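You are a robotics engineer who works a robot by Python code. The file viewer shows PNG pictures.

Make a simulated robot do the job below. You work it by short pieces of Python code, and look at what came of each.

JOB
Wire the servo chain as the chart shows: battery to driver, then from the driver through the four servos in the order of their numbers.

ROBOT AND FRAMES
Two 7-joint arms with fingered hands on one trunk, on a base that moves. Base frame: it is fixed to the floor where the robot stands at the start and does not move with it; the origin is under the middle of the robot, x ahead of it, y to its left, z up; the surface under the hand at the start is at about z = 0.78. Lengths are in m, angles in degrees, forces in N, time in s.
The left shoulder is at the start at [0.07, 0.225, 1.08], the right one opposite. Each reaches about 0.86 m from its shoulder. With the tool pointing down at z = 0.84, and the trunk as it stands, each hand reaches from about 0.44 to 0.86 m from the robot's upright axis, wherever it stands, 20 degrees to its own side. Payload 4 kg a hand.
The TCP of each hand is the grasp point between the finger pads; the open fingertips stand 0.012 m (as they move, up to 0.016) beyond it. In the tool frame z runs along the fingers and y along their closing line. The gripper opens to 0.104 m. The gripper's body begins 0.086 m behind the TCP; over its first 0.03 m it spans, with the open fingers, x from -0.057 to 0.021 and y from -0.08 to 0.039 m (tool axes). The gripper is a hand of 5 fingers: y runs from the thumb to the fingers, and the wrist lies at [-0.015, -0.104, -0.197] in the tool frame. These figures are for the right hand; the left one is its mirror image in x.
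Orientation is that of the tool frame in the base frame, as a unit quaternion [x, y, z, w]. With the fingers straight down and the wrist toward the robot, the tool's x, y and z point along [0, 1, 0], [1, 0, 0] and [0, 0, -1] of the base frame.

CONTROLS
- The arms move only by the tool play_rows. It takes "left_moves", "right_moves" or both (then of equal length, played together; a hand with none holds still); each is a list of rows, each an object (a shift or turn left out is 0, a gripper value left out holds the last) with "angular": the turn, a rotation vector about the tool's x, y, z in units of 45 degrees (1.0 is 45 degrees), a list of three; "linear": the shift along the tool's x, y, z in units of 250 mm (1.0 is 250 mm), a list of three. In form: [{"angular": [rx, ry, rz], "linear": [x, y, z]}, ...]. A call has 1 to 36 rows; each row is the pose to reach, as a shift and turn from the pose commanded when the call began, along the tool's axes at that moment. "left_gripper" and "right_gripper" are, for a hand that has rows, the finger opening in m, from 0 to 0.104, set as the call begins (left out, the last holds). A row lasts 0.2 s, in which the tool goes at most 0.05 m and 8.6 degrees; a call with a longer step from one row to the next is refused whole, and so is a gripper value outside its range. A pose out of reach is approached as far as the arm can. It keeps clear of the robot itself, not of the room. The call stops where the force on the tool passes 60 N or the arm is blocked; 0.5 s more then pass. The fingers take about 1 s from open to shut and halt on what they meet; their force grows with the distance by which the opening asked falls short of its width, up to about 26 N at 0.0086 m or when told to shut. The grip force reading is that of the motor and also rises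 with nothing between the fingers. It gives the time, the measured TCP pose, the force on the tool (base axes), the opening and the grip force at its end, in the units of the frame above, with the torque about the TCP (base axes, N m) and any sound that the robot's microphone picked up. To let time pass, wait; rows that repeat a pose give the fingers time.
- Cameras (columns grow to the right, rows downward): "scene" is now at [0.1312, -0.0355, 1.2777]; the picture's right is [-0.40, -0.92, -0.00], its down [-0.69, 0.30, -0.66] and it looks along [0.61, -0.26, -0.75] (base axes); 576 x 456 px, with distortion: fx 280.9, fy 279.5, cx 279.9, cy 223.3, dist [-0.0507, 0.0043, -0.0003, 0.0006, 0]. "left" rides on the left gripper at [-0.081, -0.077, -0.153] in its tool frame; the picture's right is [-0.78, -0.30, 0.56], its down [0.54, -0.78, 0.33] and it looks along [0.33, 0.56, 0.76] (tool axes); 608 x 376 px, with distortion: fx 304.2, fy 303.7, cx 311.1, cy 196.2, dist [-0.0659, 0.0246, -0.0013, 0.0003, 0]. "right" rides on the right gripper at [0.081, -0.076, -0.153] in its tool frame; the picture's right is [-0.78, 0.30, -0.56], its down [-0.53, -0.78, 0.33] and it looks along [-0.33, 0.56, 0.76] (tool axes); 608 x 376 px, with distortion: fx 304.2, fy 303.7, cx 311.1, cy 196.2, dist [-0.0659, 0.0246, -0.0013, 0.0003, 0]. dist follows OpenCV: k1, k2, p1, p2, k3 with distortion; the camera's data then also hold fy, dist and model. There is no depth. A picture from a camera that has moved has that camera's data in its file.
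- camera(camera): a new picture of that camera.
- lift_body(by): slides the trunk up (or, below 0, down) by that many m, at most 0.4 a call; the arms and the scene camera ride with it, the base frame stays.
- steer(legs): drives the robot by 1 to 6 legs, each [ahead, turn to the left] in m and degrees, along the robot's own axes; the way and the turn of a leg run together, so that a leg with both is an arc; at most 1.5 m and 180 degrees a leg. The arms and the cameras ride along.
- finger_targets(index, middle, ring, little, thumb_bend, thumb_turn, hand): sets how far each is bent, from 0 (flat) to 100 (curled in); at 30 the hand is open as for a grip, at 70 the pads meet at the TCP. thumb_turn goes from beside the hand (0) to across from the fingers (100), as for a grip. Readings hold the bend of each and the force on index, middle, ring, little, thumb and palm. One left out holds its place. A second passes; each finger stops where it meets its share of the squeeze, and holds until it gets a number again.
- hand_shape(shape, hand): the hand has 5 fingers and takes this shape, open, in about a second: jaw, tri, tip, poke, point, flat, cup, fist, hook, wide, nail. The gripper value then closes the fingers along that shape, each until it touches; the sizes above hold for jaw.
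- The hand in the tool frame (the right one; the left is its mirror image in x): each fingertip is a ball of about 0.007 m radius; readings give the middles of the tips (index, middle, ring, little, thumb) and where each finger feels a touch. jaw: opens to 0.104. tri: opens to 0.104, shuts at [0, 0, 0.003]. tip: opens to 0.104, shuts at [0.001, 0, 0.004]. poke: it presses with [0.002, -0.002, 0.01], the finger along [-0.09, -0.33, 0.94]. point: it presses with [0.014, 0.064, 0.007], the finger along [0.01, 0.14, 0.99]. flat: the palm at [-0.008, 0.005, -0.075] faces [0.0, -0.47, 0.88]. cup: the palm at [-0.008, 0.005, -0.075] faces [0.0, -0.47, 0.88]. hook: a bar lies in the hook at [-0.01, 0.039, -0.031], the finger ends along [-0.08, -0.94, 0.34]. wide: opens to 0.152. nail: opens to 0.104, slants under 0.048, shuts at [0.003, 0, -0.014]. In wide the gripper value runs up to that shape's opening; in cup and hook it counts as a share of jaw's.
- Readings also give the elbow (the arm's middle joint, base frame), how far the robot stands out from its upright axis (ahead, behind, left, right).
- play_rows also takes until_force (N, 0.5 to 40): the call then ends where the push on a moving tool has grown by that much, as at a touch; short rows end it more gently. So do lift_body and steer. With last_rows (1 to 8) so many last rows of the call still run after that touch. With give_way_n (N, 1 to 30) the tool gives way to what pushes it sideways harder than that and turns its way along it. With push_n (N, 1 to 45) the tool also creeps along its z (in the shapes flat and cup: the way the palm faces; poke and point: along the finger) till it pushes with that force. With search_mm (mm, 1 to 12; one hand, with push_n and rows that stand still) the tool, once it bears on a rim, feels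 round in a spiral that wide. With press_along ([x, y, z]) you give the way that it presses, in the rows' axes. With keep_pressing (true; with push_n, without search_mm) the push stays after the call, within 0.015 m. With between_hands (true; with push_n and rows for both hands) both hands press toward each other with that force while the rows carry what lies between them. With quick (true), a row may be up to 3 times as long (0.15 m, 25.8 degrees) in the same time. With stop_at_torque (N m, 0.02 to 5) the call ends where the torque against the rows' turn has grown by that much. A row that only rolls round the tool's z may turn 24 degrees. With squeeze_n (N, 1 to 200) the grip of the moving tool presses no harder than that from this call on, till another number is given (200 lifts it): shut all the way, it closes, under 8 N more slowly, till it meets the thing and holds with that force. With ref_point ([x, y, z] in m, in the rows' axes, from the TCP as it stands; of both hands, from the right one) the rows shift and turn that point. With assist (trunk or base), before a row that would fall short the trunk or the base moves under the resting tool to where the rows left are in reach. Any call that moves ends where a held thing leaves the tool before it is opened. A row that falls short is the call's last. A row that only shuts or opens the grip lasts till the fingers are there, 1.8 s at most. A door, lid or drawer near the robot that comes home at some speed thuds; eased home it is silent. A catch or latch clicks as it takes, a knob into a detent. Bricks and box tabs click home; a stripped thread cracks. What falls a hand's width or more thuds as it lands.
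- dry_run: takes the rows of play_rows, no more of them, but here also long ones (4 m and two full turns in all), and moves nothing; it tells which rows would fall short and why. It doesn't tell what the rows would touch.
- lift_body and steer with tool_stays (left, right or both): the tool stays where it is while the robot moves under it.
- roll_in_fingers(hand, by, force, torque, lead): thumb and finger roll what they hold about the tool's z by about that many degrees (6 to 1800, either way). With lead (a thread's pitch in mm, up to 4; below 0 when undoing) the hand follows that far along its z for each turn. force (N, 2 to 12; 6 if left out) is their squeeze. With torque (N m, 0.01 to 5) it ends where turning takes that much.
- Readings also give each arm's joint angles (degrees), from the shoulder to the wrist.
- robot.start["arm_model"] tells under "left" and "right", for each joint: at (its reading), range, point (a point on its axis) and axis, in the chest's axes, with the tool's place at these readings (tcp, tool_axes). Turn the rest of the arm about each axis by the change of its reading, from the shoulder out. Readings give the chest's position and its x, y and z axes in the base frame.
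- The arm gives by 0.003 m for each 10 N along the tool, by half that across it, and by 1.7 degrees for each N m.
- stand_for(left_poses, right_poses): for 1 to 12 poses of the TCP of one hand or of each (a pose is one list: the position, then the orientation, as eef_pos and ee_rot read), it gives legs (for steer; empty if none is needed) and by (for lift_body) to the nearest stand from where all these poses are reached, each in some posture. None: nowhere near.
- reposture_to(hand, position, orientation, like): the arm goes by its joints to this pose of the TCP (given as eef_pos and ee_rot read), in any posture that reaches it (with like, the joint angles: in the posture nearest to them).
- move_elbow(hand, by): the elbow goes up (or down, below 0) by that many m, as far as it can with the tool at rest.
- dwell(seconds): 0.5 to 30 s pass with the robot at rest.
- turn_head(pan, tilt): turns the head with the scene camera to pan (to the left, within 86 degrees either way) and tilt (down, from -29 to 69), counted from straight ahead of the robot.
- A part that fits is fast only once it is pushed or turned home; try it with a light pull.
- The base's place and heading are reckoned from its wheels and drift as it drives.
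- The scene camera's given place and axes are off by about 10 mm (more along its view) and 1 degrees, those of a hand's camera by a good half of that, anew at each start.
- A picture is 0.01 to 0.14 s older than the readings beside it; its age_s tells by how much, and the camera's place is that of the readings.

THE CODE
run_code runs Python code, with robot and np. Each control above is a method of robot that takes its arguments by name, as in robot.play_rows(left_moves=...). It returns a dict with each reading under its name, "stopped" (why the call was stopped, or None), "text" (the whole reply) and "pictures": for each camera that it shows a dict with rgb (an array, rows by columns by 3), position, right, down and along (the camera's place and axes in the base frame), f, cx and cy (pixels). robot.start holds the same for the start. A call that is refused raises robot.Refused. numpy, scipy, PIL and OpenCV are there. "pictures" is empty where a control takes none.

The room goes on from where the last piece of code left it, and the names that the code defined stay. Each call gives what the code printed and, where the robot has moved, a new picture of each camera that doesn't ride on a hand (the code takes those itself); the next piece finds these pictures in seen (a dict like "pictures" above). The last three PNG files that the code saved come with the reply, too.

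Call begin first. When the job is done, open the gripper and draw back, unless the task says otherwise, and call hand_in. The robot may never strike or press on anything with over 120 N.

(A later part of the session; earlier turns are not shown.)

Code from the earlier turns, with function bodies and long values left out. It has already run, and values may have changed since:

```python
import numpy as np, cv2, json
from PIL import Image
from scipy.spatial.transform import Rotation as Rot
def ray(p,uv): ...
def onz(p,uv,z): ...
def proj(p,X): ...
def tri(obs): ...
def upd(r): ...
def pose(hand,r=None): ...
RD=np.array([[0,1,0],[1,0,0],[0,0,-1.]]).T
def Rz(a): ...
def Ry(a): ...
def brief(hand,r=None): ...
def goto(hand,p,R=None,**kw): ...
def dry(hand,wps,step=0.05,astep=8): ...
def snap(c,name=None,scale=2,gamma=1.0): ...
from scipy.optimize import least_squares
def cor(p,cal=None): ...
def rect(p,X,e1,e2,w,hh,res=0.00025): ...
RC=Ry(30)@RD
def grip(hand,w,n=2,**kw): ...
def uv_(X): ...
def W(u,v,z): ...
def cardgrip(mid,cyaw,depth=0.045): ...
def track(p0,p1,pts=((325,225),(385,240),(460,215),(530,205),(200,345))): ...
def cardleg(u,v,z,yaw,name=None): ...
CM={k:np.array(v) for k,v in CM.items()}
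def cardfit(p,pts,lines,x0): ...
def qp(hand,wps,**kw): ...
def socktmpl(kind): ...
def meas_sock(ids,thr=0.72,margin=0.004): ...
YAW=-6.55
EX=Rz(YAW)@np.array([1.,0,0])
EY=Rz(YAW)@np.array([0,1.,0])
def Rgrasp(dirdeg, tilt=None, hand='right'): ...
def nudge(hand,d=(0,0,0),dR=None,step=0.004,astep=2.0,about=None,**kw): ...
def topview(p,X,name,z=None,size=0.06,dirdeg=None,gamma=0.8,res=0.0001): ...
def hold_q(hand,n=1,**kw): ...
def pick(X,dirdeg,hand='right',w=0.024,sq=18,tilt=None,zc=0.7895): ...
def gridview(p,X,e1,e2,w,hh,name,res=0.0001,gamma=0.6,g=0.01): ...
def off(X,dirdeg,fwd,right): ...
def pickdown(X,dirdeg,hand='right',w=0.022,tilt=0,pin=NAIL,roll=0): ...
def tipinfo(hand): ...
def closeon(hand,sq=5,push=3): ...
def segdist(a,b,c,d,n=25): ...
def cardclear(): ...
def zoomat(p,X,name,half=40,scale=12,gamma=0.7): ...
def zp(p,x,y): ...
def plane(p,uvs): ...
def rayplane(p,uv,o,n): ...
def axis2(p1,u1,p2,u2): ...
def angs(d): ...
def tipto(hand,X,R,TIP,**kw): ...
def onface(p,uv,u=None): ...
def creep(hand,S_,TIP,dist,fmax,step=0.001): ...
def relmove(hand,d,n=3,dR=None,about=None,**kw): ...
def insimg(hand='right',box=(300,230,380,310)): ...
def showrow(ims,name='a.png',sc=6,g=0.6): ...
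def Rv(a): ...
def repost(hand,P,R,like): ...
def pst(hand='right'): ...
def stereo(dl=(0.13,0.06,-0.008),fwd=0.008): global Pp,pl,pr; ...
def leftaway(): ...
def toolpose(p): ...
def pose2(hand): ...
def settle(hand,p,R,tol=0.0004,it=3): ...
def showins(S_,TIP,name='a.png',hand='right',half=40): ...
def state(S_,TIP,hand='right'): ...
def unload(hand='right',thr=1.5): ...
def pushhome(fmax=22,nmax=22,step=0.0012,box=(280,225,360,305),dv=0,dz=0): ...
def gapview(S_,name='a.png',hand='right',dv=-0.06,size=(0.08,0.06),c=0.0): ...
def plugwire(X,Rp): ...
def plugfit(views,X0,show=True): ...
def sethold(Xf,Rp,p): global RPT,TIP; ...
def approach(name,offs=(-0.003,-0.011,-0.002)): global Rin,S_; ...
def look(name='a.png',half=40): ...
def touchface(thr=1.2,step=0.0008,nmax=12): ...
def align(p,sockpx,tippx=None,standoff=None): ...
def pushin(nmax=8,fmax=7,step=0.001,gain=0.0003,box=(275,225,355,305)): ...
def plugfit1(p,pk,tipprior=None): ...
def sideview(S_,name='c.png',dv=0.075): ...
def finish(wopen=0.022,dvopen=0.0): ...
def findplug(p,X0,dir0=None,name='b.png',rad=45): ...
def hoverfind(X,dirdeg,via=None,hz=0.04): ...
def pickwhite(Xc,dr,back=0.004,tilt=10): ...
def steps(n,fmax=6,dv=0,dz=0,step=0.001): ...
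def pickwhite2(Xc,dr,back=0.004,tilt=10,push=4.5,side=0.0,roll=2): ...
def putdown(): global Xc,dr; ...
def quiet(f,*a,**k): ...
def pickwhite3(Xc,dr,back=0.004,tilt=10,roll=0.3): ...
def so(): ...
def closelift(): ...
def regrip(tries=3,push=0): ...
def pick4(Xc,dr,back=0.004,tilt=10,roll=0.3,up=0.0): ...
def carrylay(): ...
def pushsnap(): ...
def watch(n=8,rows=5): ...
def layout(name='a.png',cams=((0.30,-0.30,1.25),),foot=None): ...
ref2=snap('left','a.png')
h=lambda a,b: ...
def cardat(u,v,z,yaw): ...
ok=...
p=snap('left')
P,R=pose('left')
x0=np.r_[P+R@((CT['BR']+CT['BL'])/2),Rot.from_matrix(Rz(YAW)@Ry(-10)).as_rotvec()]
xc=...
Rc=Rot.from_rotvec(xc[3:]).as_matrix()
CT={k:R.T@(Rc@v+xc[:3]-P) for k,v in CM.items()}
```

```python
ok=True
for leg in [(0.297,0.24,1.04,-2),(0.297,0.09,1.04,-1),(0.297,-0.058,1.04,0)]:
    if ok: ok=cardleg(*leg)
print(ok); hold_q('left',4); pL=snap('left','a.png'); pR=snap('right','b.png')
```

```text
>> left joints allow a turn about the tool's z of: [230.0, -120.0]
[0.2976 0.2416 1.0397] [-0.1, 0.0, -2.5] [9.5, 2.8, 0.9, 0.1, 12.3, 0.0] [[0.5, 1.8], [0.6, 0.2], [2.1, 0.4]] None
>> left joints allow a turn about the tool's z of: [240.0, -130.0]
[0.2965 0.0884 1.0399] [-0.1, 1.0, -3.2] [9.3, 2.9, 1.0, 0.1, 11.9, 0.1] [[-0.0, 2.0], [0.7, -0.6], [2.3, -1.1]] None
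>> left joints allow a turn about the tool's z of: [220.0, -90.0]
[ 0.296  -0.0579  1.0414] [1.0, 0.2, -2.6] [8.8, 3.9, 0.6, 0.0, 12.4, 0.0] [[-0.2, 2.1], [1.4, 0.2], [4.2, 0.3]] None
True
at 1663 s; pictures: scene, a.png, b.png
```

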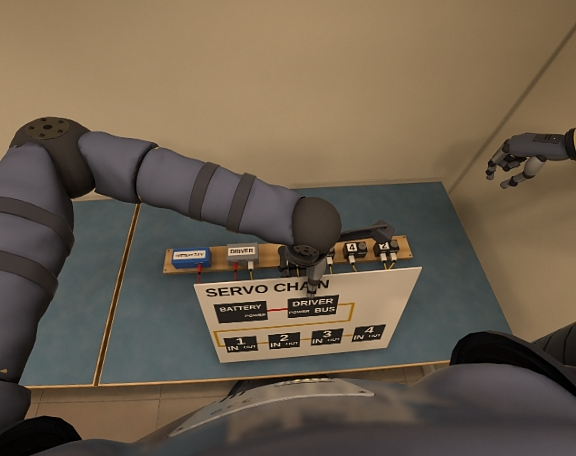

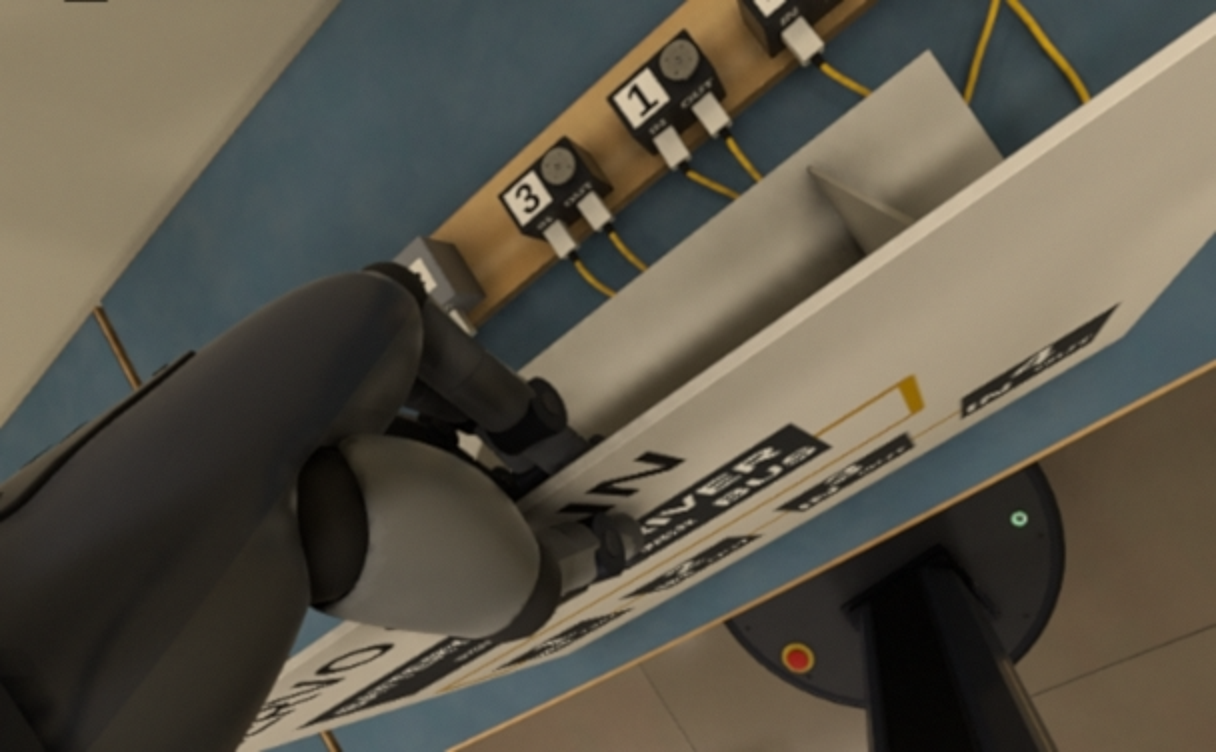

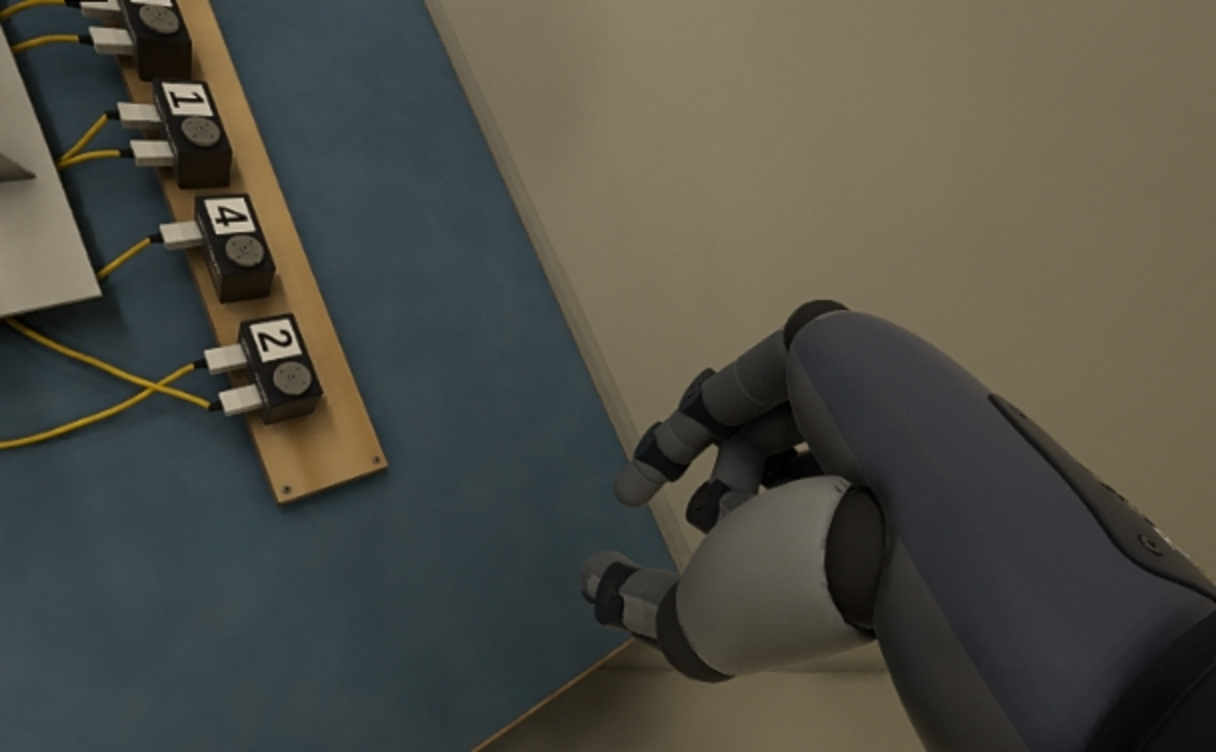

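```python
BR,e=tri([(cor(pL),h(930,50)),(cor(pR),h(101,295))]); SR,e2=tri([(cor(pL),h(809,167)),(cor(pR),h(35,178))]); print(uv_(BR),e,uv_(SR),e2)
def jointfit(obs,x0,lines=()):
    def T(x,X): return Rot.from_rotvec(x[3:]).apply(X)+x[:3]
    def f(x):
        res=[proj(q,T(x,CM[k]))[0]-np.array(h(*uv)) for q,k,uv in obs]
        for q,(a,b),uv in lines:
            A,B=T(x,CM[a]),T(x,CM[b]); o,v=ray(q,h(*uv)); n=np.cross(A-o,B-o); n/=np.linalg.norm(n); res.append([300*(n@v)])
        return np.concatenate(res)
    s=least_squares(f,x0,x_scale=0.01); print('res',s.fun.round(1)); x=s.x
    print('euler',Rot.from_rotvec(x[3:]).as_euler('ZYX',degrees=True).round(1))
    for k in('BR','FR','BL','FL','TR','TL'): print(k,'uv',uv_(T(x,CM[k])).round(3),'base',T(x,CM[k]).round(3))
    return x
qL,qR=cor(pL),cor(pR)
xc=jointfit([(qL,'BR',(930,50)),(qR,'BR',(101,295)),(qL,'SR',(809,167)),(qR,'SR',(35,178)),(qL,'FR',(1121,340))],np.r_[W(0.40,-0.06,0.83),Rot.from_matrix(Rz(YAW)@Ry(-10)).as_rotvec()],
  [(qL,('TR','TL'),a) for a in[(1100,95),(900,232),(700,374),(560,474)]]+[(qL,('FR','FL'),a) for a in[(900,480),(700,595),(600,652)]])
sp=snap('scene'); print([uv_(onz(sp,a,0.792)).round(3) for a in((219,362),(388,347))])
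```

```text
[ 0.4021 -0.2639  0.83  ] [0.00045245499466556994, 0.000452454994665683] [ 0.3905 -0.1798  0.8282] [6.151191531696532e-05, 6.151191531704391e-05]
res [-0.8  1.3 -0.9  0.6  2.3 -1.2 -2.7 -1.5 -0.3 -2.  -1.1  0.5  0.4 -0.2 -2.7 -0.6  0. ]
euler [ -6.  -10.1   5.1]
BR uv [ 0.402 -0.263  0.828] base [ 0.369 -0.307  0.828]
FR uv [ 0.212 -0.265  0.796] base [ 0.181 -0.288  0.796]
BL uv [0.391 0.153 0.864] base [0.406 0.107 0.864]
FL uv [0.202 0.151 0.833] base [0.217 0.127 0.833]
TR uv [ 0.315 -0.287  1.079] base [ 0.28  -0.322  1.079]
TL uv [0.304 0.129 1.115] base [0.317 0.093 1.115]
[array([0.204, 0.146, 0.792]), array([ 0.213, -0.276,  0.792])]
at 1663 s; pictures: none, as the robot has not moved
```

```python
Rs=Rz(YAW)@RC
quiet(goto,'left',W(0.290,-0.060,1.039),Rs,step=0.003); hold_q('left',5)
for u,z in((0.290,1.033),(0.290,1.029),(0.294,1.025),(0.303,1.021)):
    r=quiet(goto,'left',W(u,-0.060,z),Rs,step=0.0015,until_force=4); r=hold_q('left',4)
    print(uv_(pose('left')[0]),uv_(r['left_mean force']).round(2),r['left_finger forces'],r['left_torque'],[l for l in r['text'].split('\n') if 'heard' in l])
    if r['left_mean force'][2]>0.3: break
qp('right',[(W(0.40,-0.50,0.93),Rz(YAW+75)@Ry(-25)@RD)],step=0.02); hold_q('right',2); so()
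pL=snap('left','a.png'); pR=snap('right','b.png')
```

```text
[ 0.2898 -0.0599  1.0335] [-0.22 -0.01 -2.73] [8.7, 4.1, 0.0, 0.0, 12.1, 0.1] [-0.04, -0.05, -0.01] []
[ 0.2899 -0.0601  1.0289] [-0.11 -0.16 -3.1 ] [8.8, 4.0, 0.0, 0.0, 12.0, 0.0] [-0.02, -0.02, -0.02] []
[ 0.2935 -0.0598  1.0251] [-0.12 -0.24 -2.9 ] [7.5, 4.4, 0.2, 0.1, 11.4, 0.0] [0.0, -0.04, -0.03] []
[ 0.3032 -0.0608  1.0208] [ 0.17  0.3  -1.5 ] [7.4, 4.5, 0.4, 0.0, 11.7, 0.1] [-0.02, -0.01, -0.01] []
>> right hand out of reach, approached as far as the arm can: row 6 (row 6: joint 5 at its end (1 is at the shoulder); short by 0.015 m and 3.0 degrees) | right joints allow a turn about the tool's z of: [60.0, -100.0]
right t 1675.1 pos [0.3868, -0.549, 1.0102] rot [0.33, 0.937, 0.111, 0.023] F [-0.1, 0.2, 0.7] T [-0.01, 0.0, -0.03] w 0.0163 gf 0.1 ff [0.0, 0.0, 0.0, 0.0, 0.0, 0.1] q [74.6, 90.5, -111.6, 71.5, 163.9, -58.9, -108.9] elb [0.0829, -0.5546, 1.349] chest 1.3623 stopped None

stands out [0.464, 0.27, 0.308, 0.735] elbow [ 0.1456 -0.5415  1.349 ]
at 1676 s; pictures: scene, a.png, b.png
```

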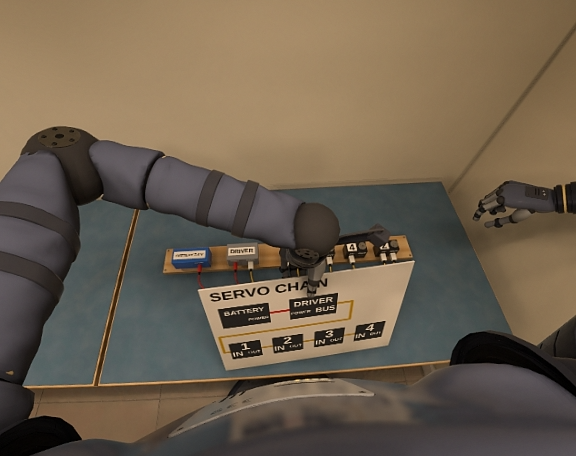

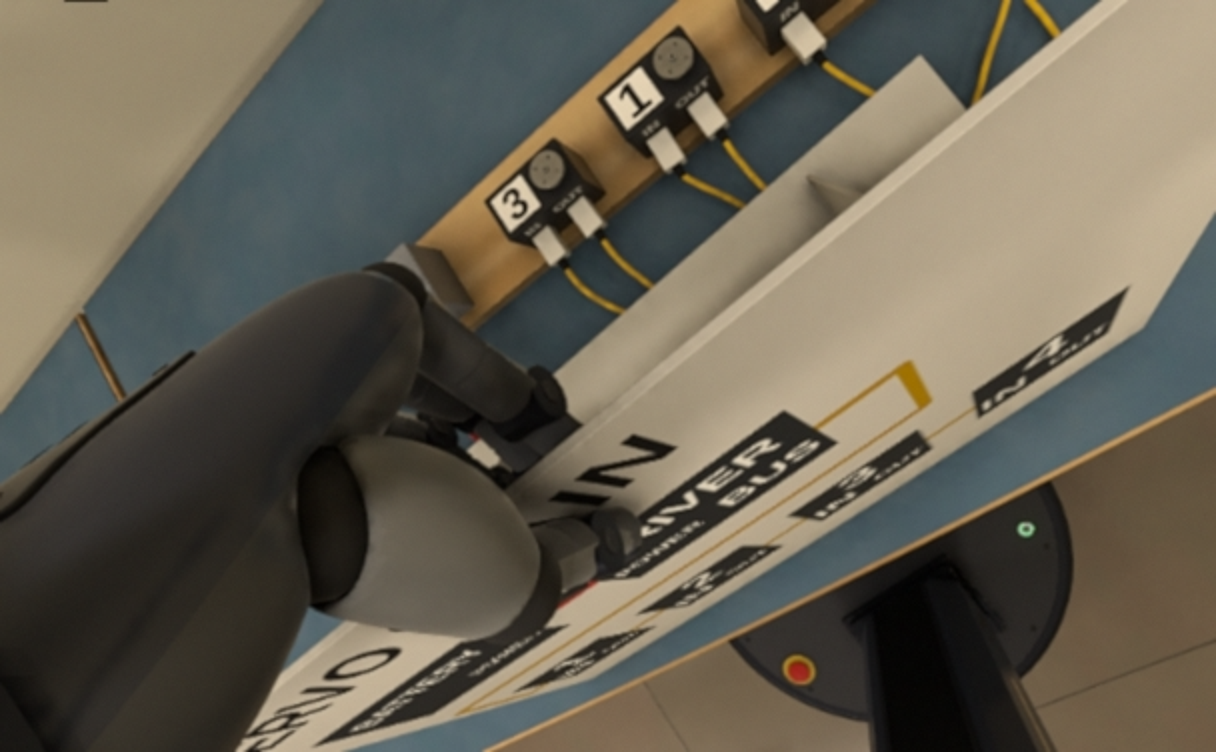

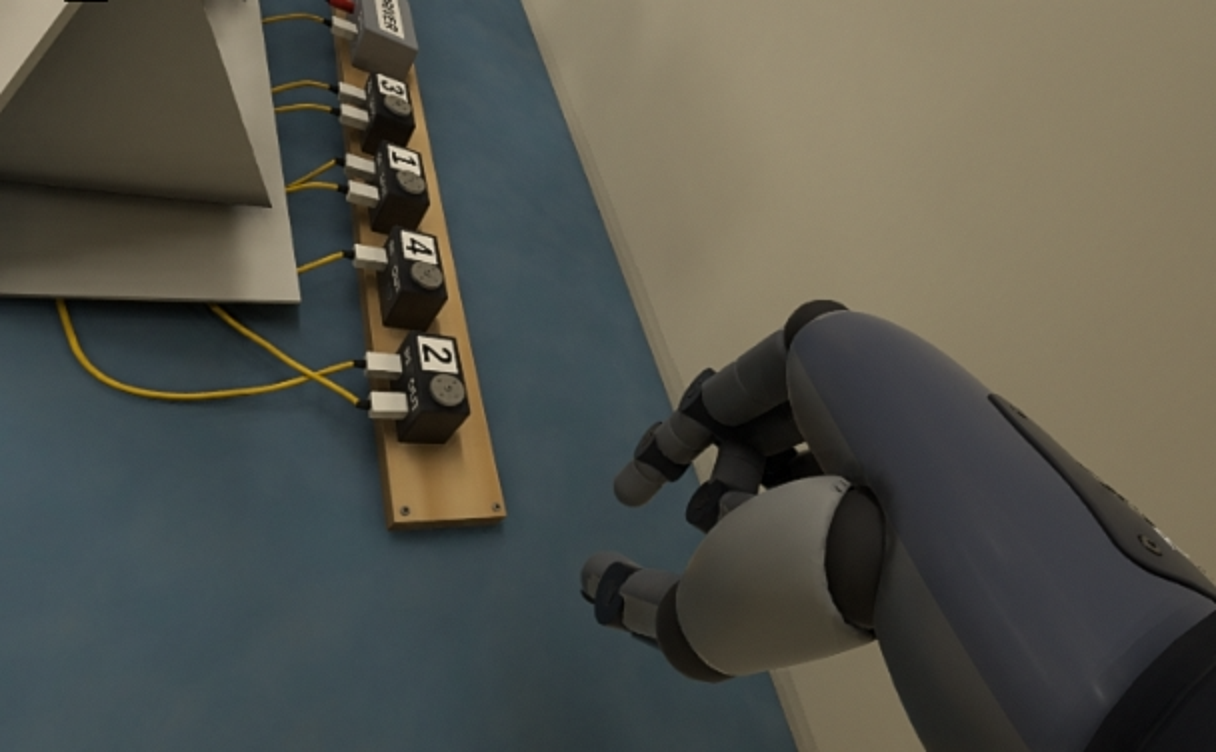

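```python
for u,z in((0.310,1.019),(0.316,1.017),(0.321,1.015),(0.325,1.013),(0.328,1.011),(0.330,1.009)):
    r=quiet(goto,'left',W(u,-0.060,z),Rs,step=0.0012,until_force=3); r2=hold_q('left',5)
    F=uv_(r2['left_mean force']); print(uv_(pose('left')[0]),F.round(2),r2['left_finger forces'],[l for l in (r['text']+'\n'+r2['text']).split('\n') if 'heard' in l])
    if F[2]>-0.3: break
pL=snap('left','a.png'); pR=snap('right','b.png')
```

```text
[ 0.3107 -0.0609  1.0195] [-0.41 -0.14 -2.25] [7.0, 4.6, 0.5, 0.1, 11.7, 0.0] []
[ 0.3155 -0.0579  1.017 ] [ 0.64 -0.91  0.06] [6.4, 3.7, 0.5, 0.1, 10.4, 0.0] []
at 1681 s; pictures: scene, a.png, b.png
```

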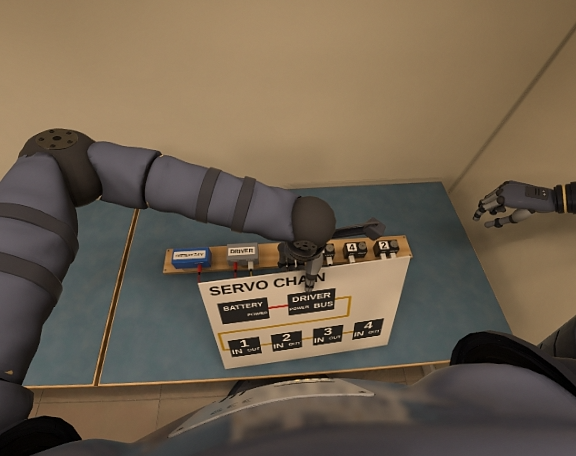

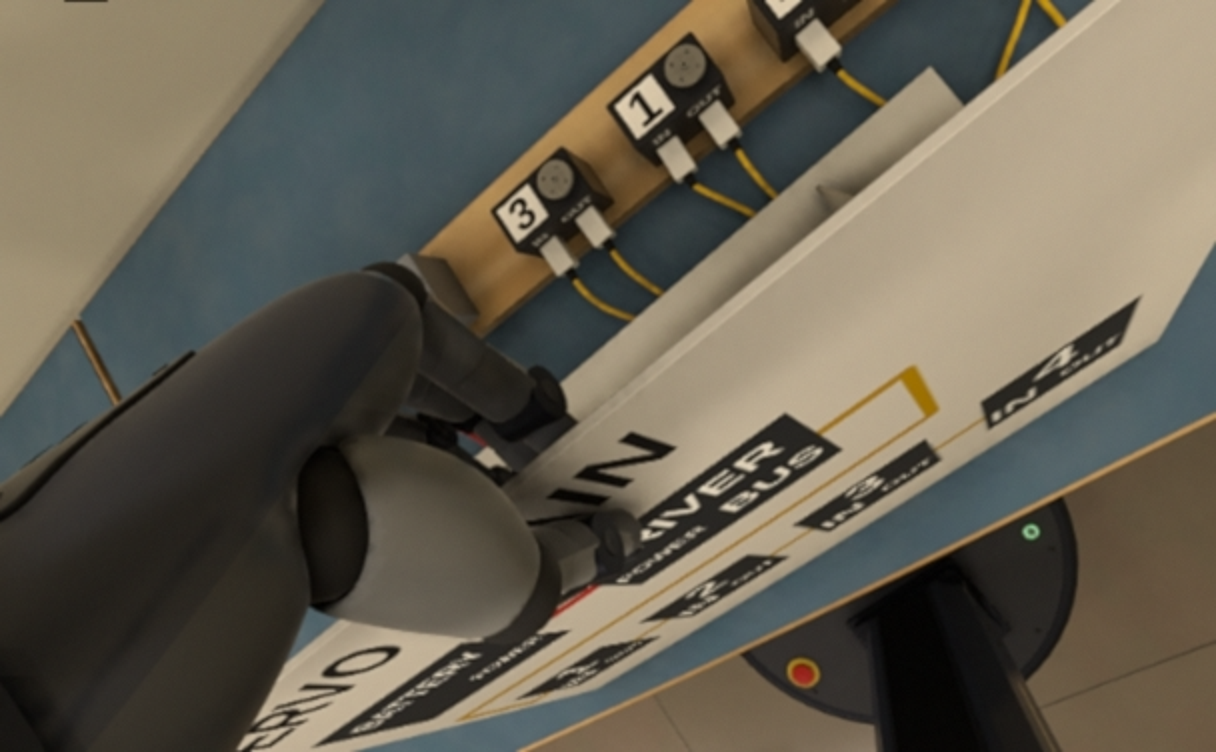

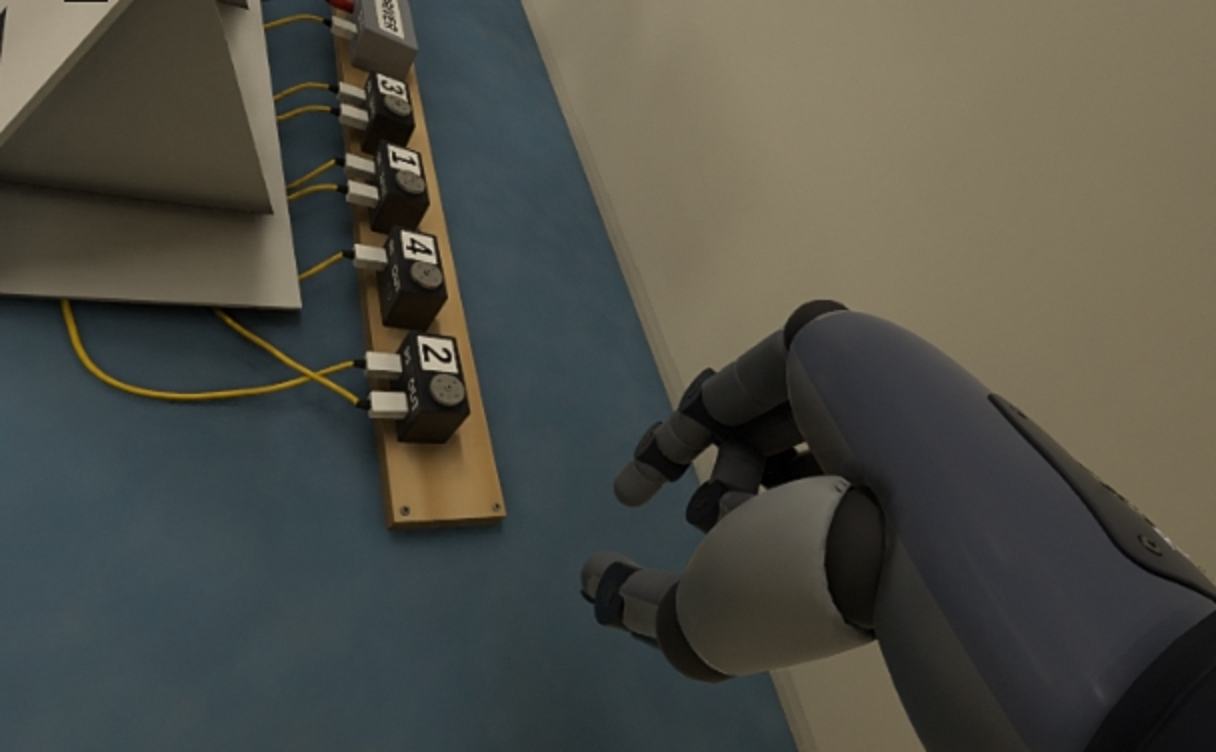

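```python
for k in range(8):
    F=uv_(hold_q('left',5)['left_mean force']); print(uv_(pose('left')[0]),F.round(2))
    if np.abs(F).max()<0.45: break
    d=np.clip(F*np.array([0.004,0.0015,0.0008]),-0.003,0.003); quiet(relmove,'left',W(*d),n=2)
for sq in (6,3): r=hold_q('left',4,left_gripper=0.0,squeeze_n=sq); print(uv_(r['left_mean force']).round(2),r['left_finger forces'])
r=hold_q('left',6,left_gripper=0.015); print(uv_(r['left_mean force']).round(2),r['left_finger forces'],[l for l in r['text'].split('\n') if 'heard' in l])
r=hold_q('left',6,left_gripper=0.045); print(uv_(r['left_mean force']).round(2),r['left_finger forces'],[l for l in r['text'].split('\n') if 'heard' in l])
pL=snap('left','a.png'); pR=snap('right','b.png')
```

```text
[ 0.3155 -0.0578  1.017 ] [ 0.31 -0.89 -0.1 ]
[ 0.3168 -0.0602  1.0167] [ 0.05  0.62 -0.6 ]
[ 0.3171 -0.0592  1.0167] [-0.   -0.5  -0.34]
[ 0.3173 -0.0593  1.0165] [ 0.09  0.39 -0.22]
[0.33 0.5  0.68] [5.3, 0.9, 0.0, 0.1, 6.0, 0.0]
[0.87 0.19 1.03] [5.3, 0.0, 0.0, 0.0, 4.9, 0.1]
[0.21 0.09 0.22] [0.1, 0.1, 0.1, 0.0, 0.0, 0.0] []
[0.07 0.03 0.15] [0.0, 0.0, 0.1, 0.0, 0.0, 0.0] []
at 1693 s; pictures: scene, a.png, b.png
```

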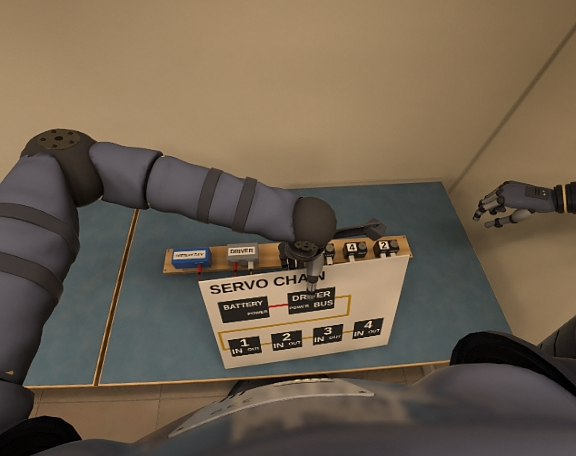

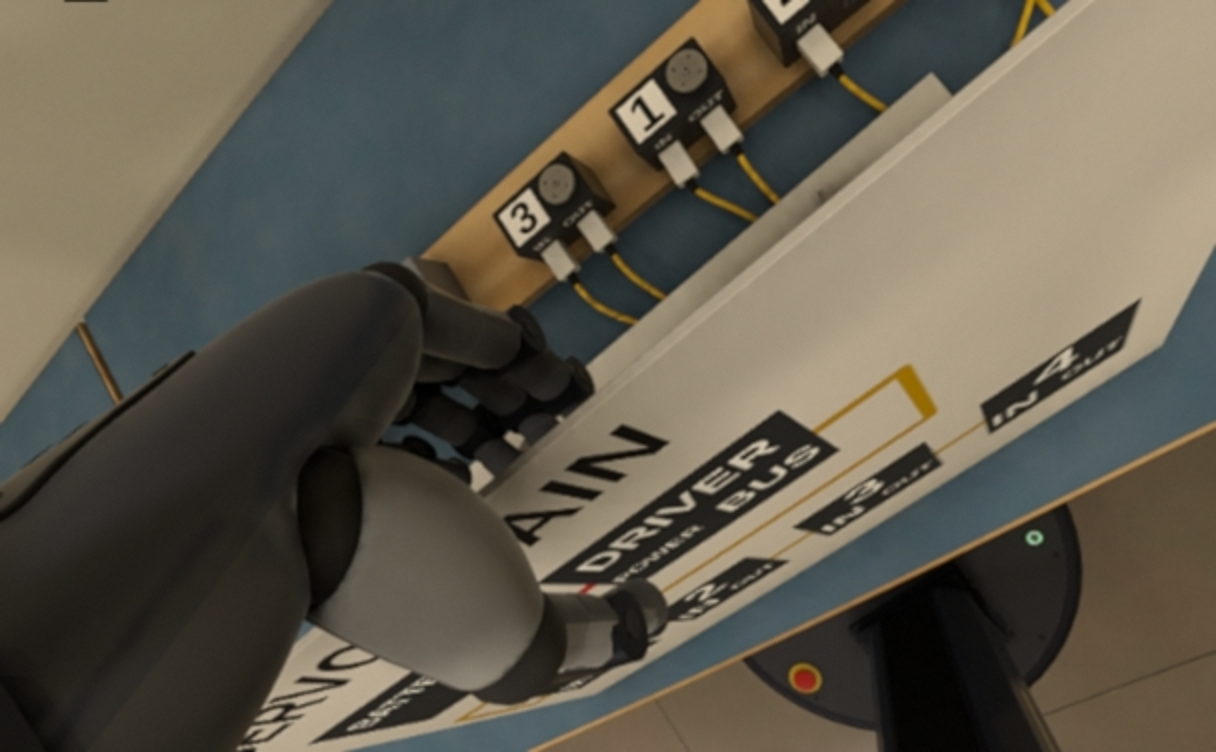

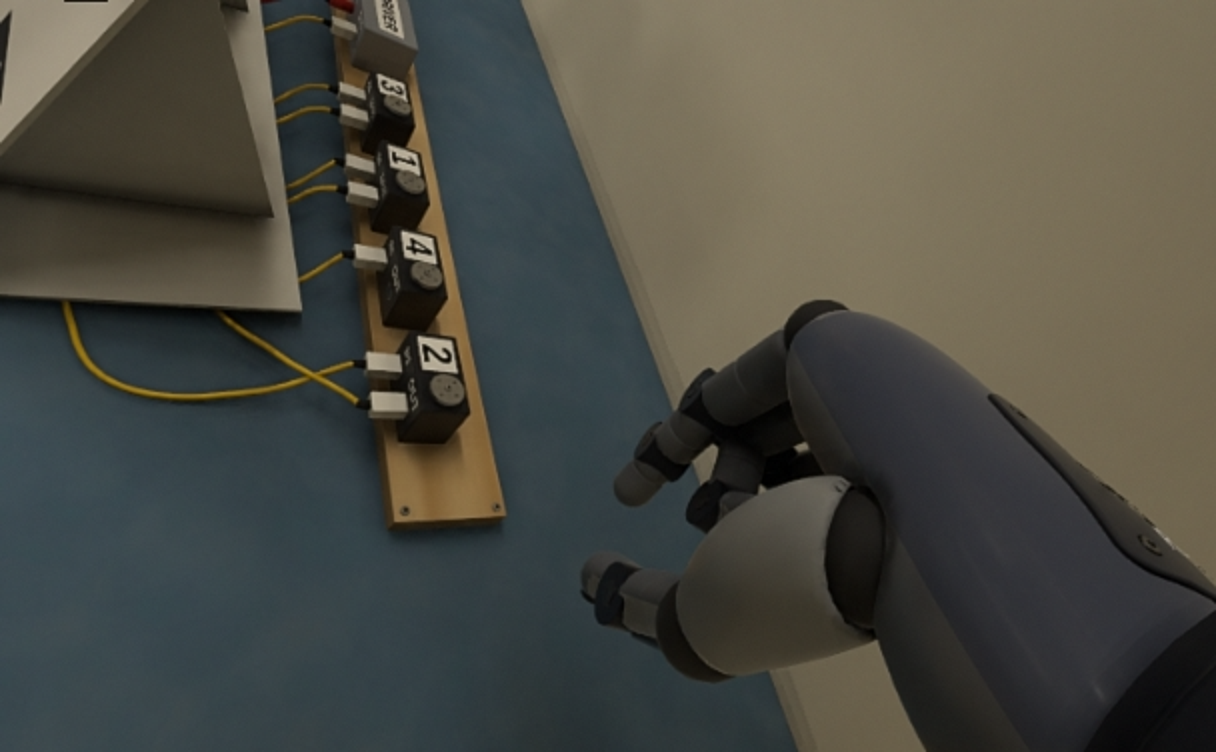

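```python
P,R=pose('left')
r=quiet(goto,'left',P-0.09*R[:,2],R,step=0.006,until_force=2.5); print(r['stopped'])
qp('left',[(W(0.40,0.02,1.16),Rz(YAW-15)@Ry(15)@RD),(W(0.45,0.30,1.16),Rz(-60)@RD)],step=0.02); brief('left')
qp('right',[(W(0.48,-0.44,1.10),Rz(YAW+35)@RD)],step=0.015); brief('right'); so()
hold_q('right',3); pR=snap('right','b.png'); pL=snap('left','a.png'); sp=snap('scene','c.png')
```

```text
None
left t 1702.3 pos [0.4805, 0.2471, 1.1556] rot [0.965, 0.261, -0.002, 0.001] F [-0.5, 0.0, -0.3] T [0.03, -0.01, 0.01] w 0.044 gf 0.2 ff [0.0, 0.1, 0.0, 0.0, 0.0, 0.1] q [91.2, 71.7, -93.7, 112.4, 103.9, -52.8, -24.3] elb [0.1927, 0.534, 1.3672] chest 1.3652 stopped None
right t 1704.9 pos [0.4283, -0.4911, 1.1] rot [0.509, 0.861, 0.0, 0.001] F [0.4, -0.7, -0.1] T [0.01, 0.03, 0.01] w 0.0163 gf 0.0 ff [0.1, 0.0, 0.0, 0.0, 0.0, 0.1] q [83.4, 98.5, -97.0, 102.0, 109.6, -44.1, -36.3] elb [0.039, -0.5525, 1.3713] chest 1.3701 stopped None
stands out [0.55, 0.27, 0.601, 0.616] elbow [ 0.1018 -0.5444  1.3713]
at 1706 s; pictures: scene, b.png, a.png, c.png
```

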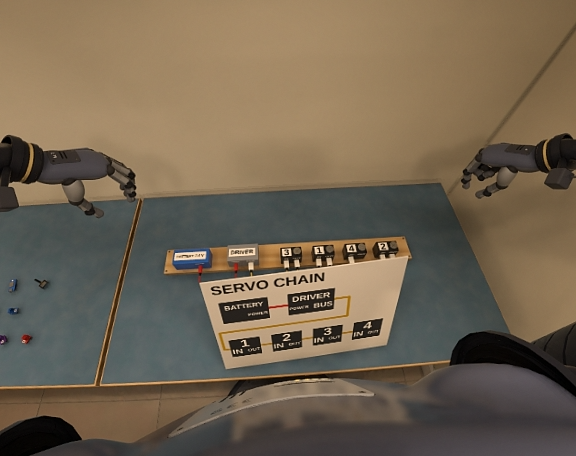

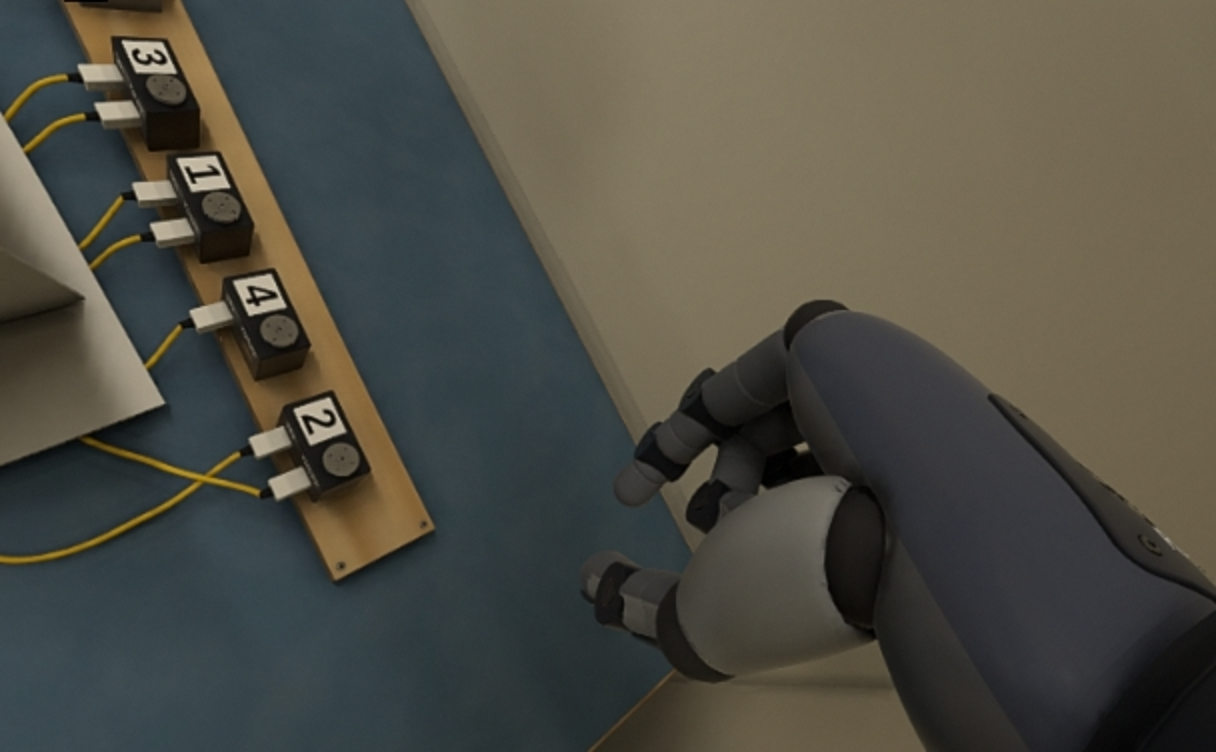

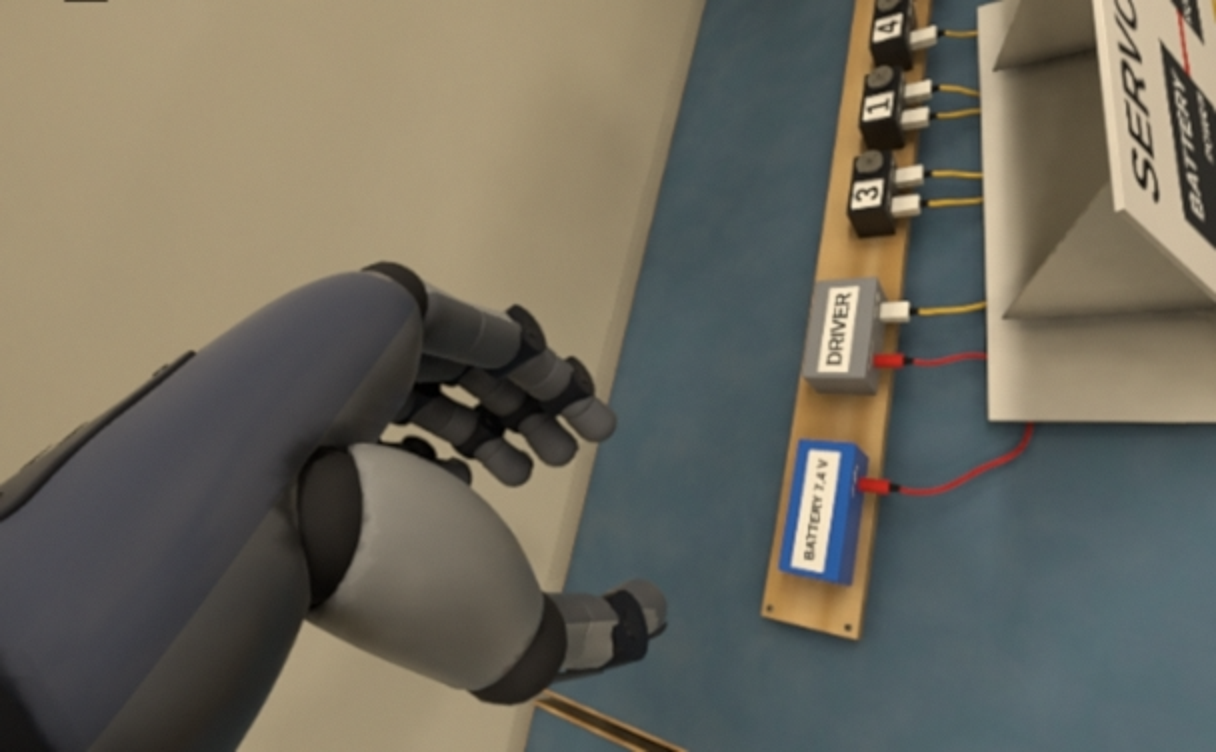

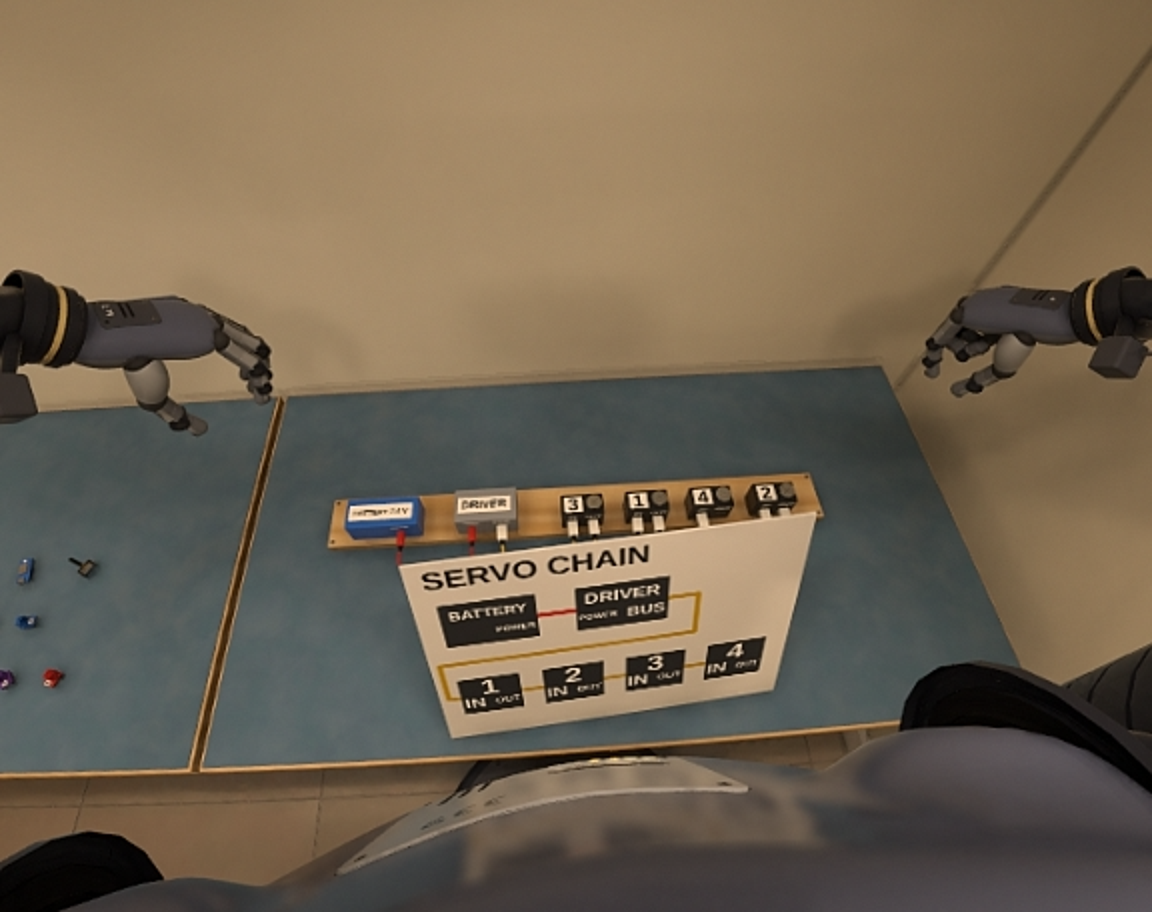

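```python
qL,qR=cor(pL),cor(pR)
xc=jointfit([(qL,'BL',(989,420)),(qL,'BR',(978,7)),(qL,'SL',(1005,317)),(qL,'SR',(993,70)),(qL,'TL',(1115,210)),(qR,'BR',(165,404)),(qR,'SR',(84,298))],np.r_[W(0.39,-0.06,0.79),Rot.from_matrix(Rz(-3)).as_rotvec()])
Rc=Rot.from_rotvec(xc[3:]).as_matrix()
for k in CM: print(k,(np.linalg.norm(Rc@CM[k]+xc[:3]-(np.array([0.3965,-0.0975,0.782])+CM[k]))*100).round(1),end='; ')
upd(robot.dwell(seconds=5))
R=Rz(YAW+45)@RD; ims=[]
for v in (-0.28,-0.09,0.14):
    cam=W(0.455,v-0.03,1.12); qp('right',[(cam-R@np.array([0.081,-0.076,-0.153]),R)],step=0.02); hold_q('right',2); p=snap('right')
    im=rect(cor(p),W(0.452,v,0.8236),-EY,-EX,0.20,0.07,0.00015); ims.append((255*(im/255.)**0.7).astype(np.uint8)); brief('right')
Image.fromarray(np.vstack(ims)).save('a.png')
```

```text
res [ 0.3 -0.5  0.3  0.2 -0.5  1.   0.7 -0.7 -0.  -0.1  0.3 -0.7  0.2  0.5]
euler [-2.5 -4.  -0.3]
BR uv [ 0.414 -0.262  0.8  ] base [ 0.381 -0.307  0.8  ]
FR uv [ 0.222 -0.275  0.789] base [ 0.19  -0.299  0.789]
BL uv [0.385 0.155 0.798] base [0.4   0.11  0.798]
FL uv [0.193 0.142 0.786] base [0.208 0.119 0.786]
TR uv [ 0.353 -0.265  1.059] base [ 0.321 -0.303  1.059]
TL uv [0.324 0.152 1.057] base [0.34  0.114 1.057]
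BR 2.2; FR 1.7; SR 1.9; BL 1.4; FL 0.8; TR 3.6; TL 1.8; SL 1.3; right t 1713.9 pos [0.5237, -0.3763, 0.9686] rot [0.436, 0.9, 0.001, 0.0] F [-0.6, 0.1, -0.7] T [0.01, -0.01, -0.01] w 0.0163 gf 0.0 ff [0.1, 0.1, 0.1, 0.1, 0.1, 0.1] q [70.8, 69.5, -102.3, 87.3, 109.4, -26.0, -37.7] elb [0.1962, -0.5268, 1.3252] chest 1.3723 stopped None
right t 1717.0 pos [0.5498, -0.1878, 0.9647] rot [0.436, 0.9, 0.001, 0.0] F [-0.3, 0.2, 0.9] T [0.01, -0.01, -0.02] w 0.0163 gf 0.0 ff [0.0, 0.0, 0.0, 0.0, 0.1, 0.0] q [76.1, 49.9, -107.6, 96.2, 60.6, -27.8, 24.6] elb [0.2879, -0.4662, 1.306] chest 1.3659 stopped None
right t 1720.5 pos [0.5751, 0.0433, 0.9705] rot [0.432, 0.902, 0.0, -0.002] F [0.3, -0.2, 0.2] T [-0.01, -0.01, -0.03] w 0.0163 gf 0.1 ff [0.0, 0.1, 0.1, 0.0, 0.1, 0.0] q [71.2, 16.7, -99.3, 80.6, 48.4, -42.5, 43.4] elb [0.371, -0.3002, 1.2603] chest 1.3698 stopped None
at 1721 s; pictures: scene, a.png
```

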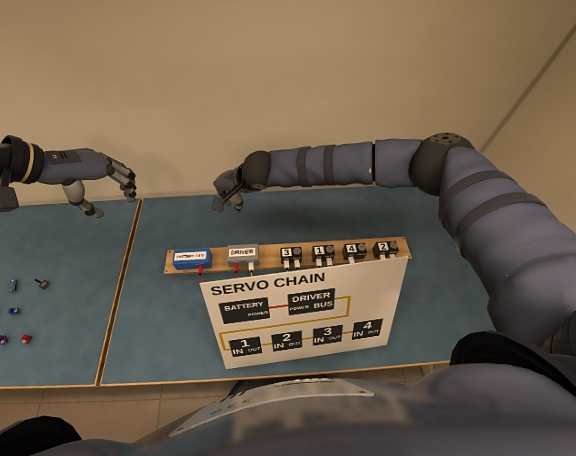

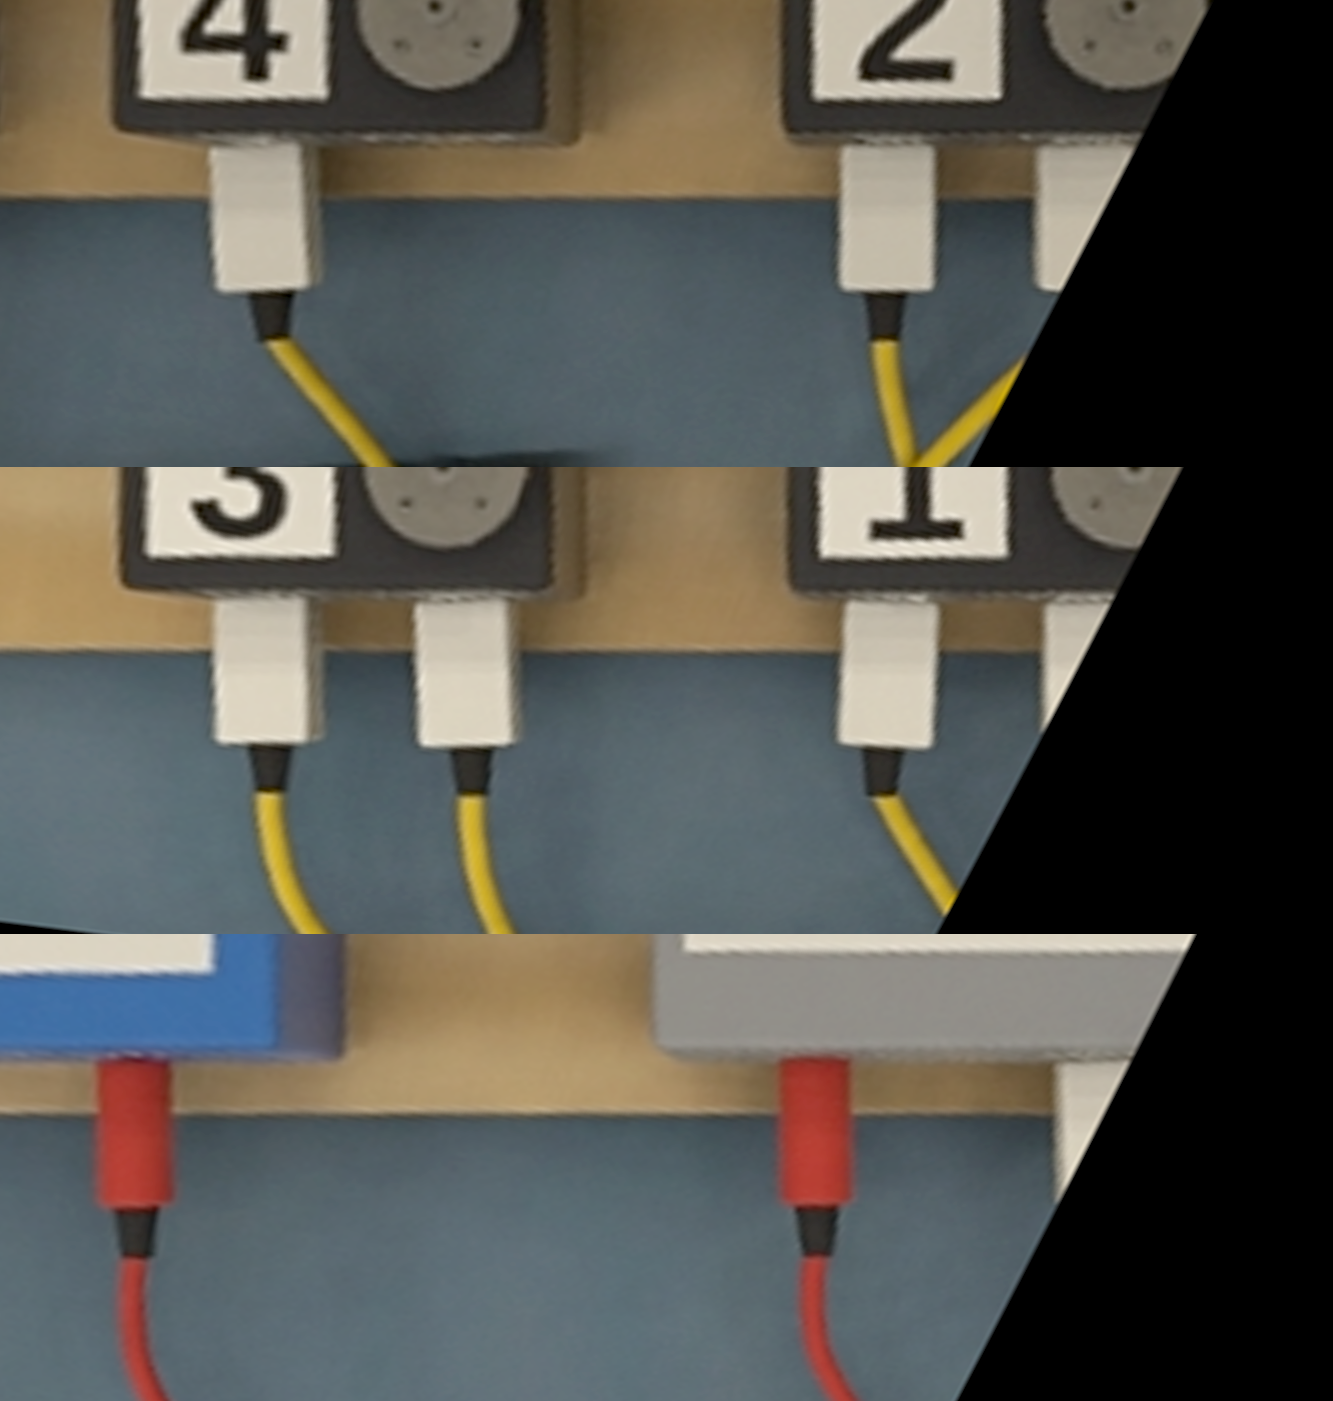

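```python
qp('right',[(W(0.55,0.0,1.12),R),(W(0.50,-0.25,1.17),Rz(YAW+40)@RD),(W(0.48,-0.42,1.18),Rz(YAW+35)@RD)],step=0.02); so()
r=upd(robot.hand_shape(shape='jaw',hand='right')); hold_q('right',4,right_gripper=0.104); hold_q('left',5,left_gripper=0.104)
s0=snap('scene'); r=upd(robot.dwell(seconds=8)); s1=snap('scene','a.png'); print([l for l in r['text'].split('\n') if 'heard' in l])
print(track(s0,s1,((200,283),(407,258),(226,367),(387,345)))); brief('left'); brief('right'); snap('right','b.png'); snap('left','c.png');
```

```text
stands out [0.55, 0.27, 0.601, 0.609] elbow [ 0.0905 -0.5475  1.3635]
[]
[[-0.0, 0.0], [-0.0, -0.0], [0.0, 0.0], [-0.0, 0.0]]
left t 1743.6 pos [0.4802, 0.2483, 1.1576] rot [0.965, 0.262, -0.001, 0.001] F [0.2, 0.4, 0.0] T [-0.02, 0.0, 0.01] w 0.0976 gf 0.1 ff [0.1, 0.0, 0.1, 0.0, 0.0, 0.0] q [90.7, 71.8, -92.9, 112.4, 103.8, -53.2, -24.1] elb [0.1933, 0.5306, 1.3662] chest 1.3654 stopped None
right t 1743.6 pos [0.4258, -0.473, 1.1788] rot [0.512, 0.859, -0.001, 0.005] F [-0.4, 0.0, -1.0] T [0.04, 0.03, 0.03] w 0.0991 gf 0.0 ff [0.0, 0.1, 0.0, 0.1, 0.1, 0.1] q [89.6, 100.5, -87.6, 107.8, 105.2, -57.3, -25.3] elb [0.0309, -0.5513, 1.3656] chest 1.3654 stopped None
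at 1745 s; pictures: scene, a.png, b.png, c.png
```

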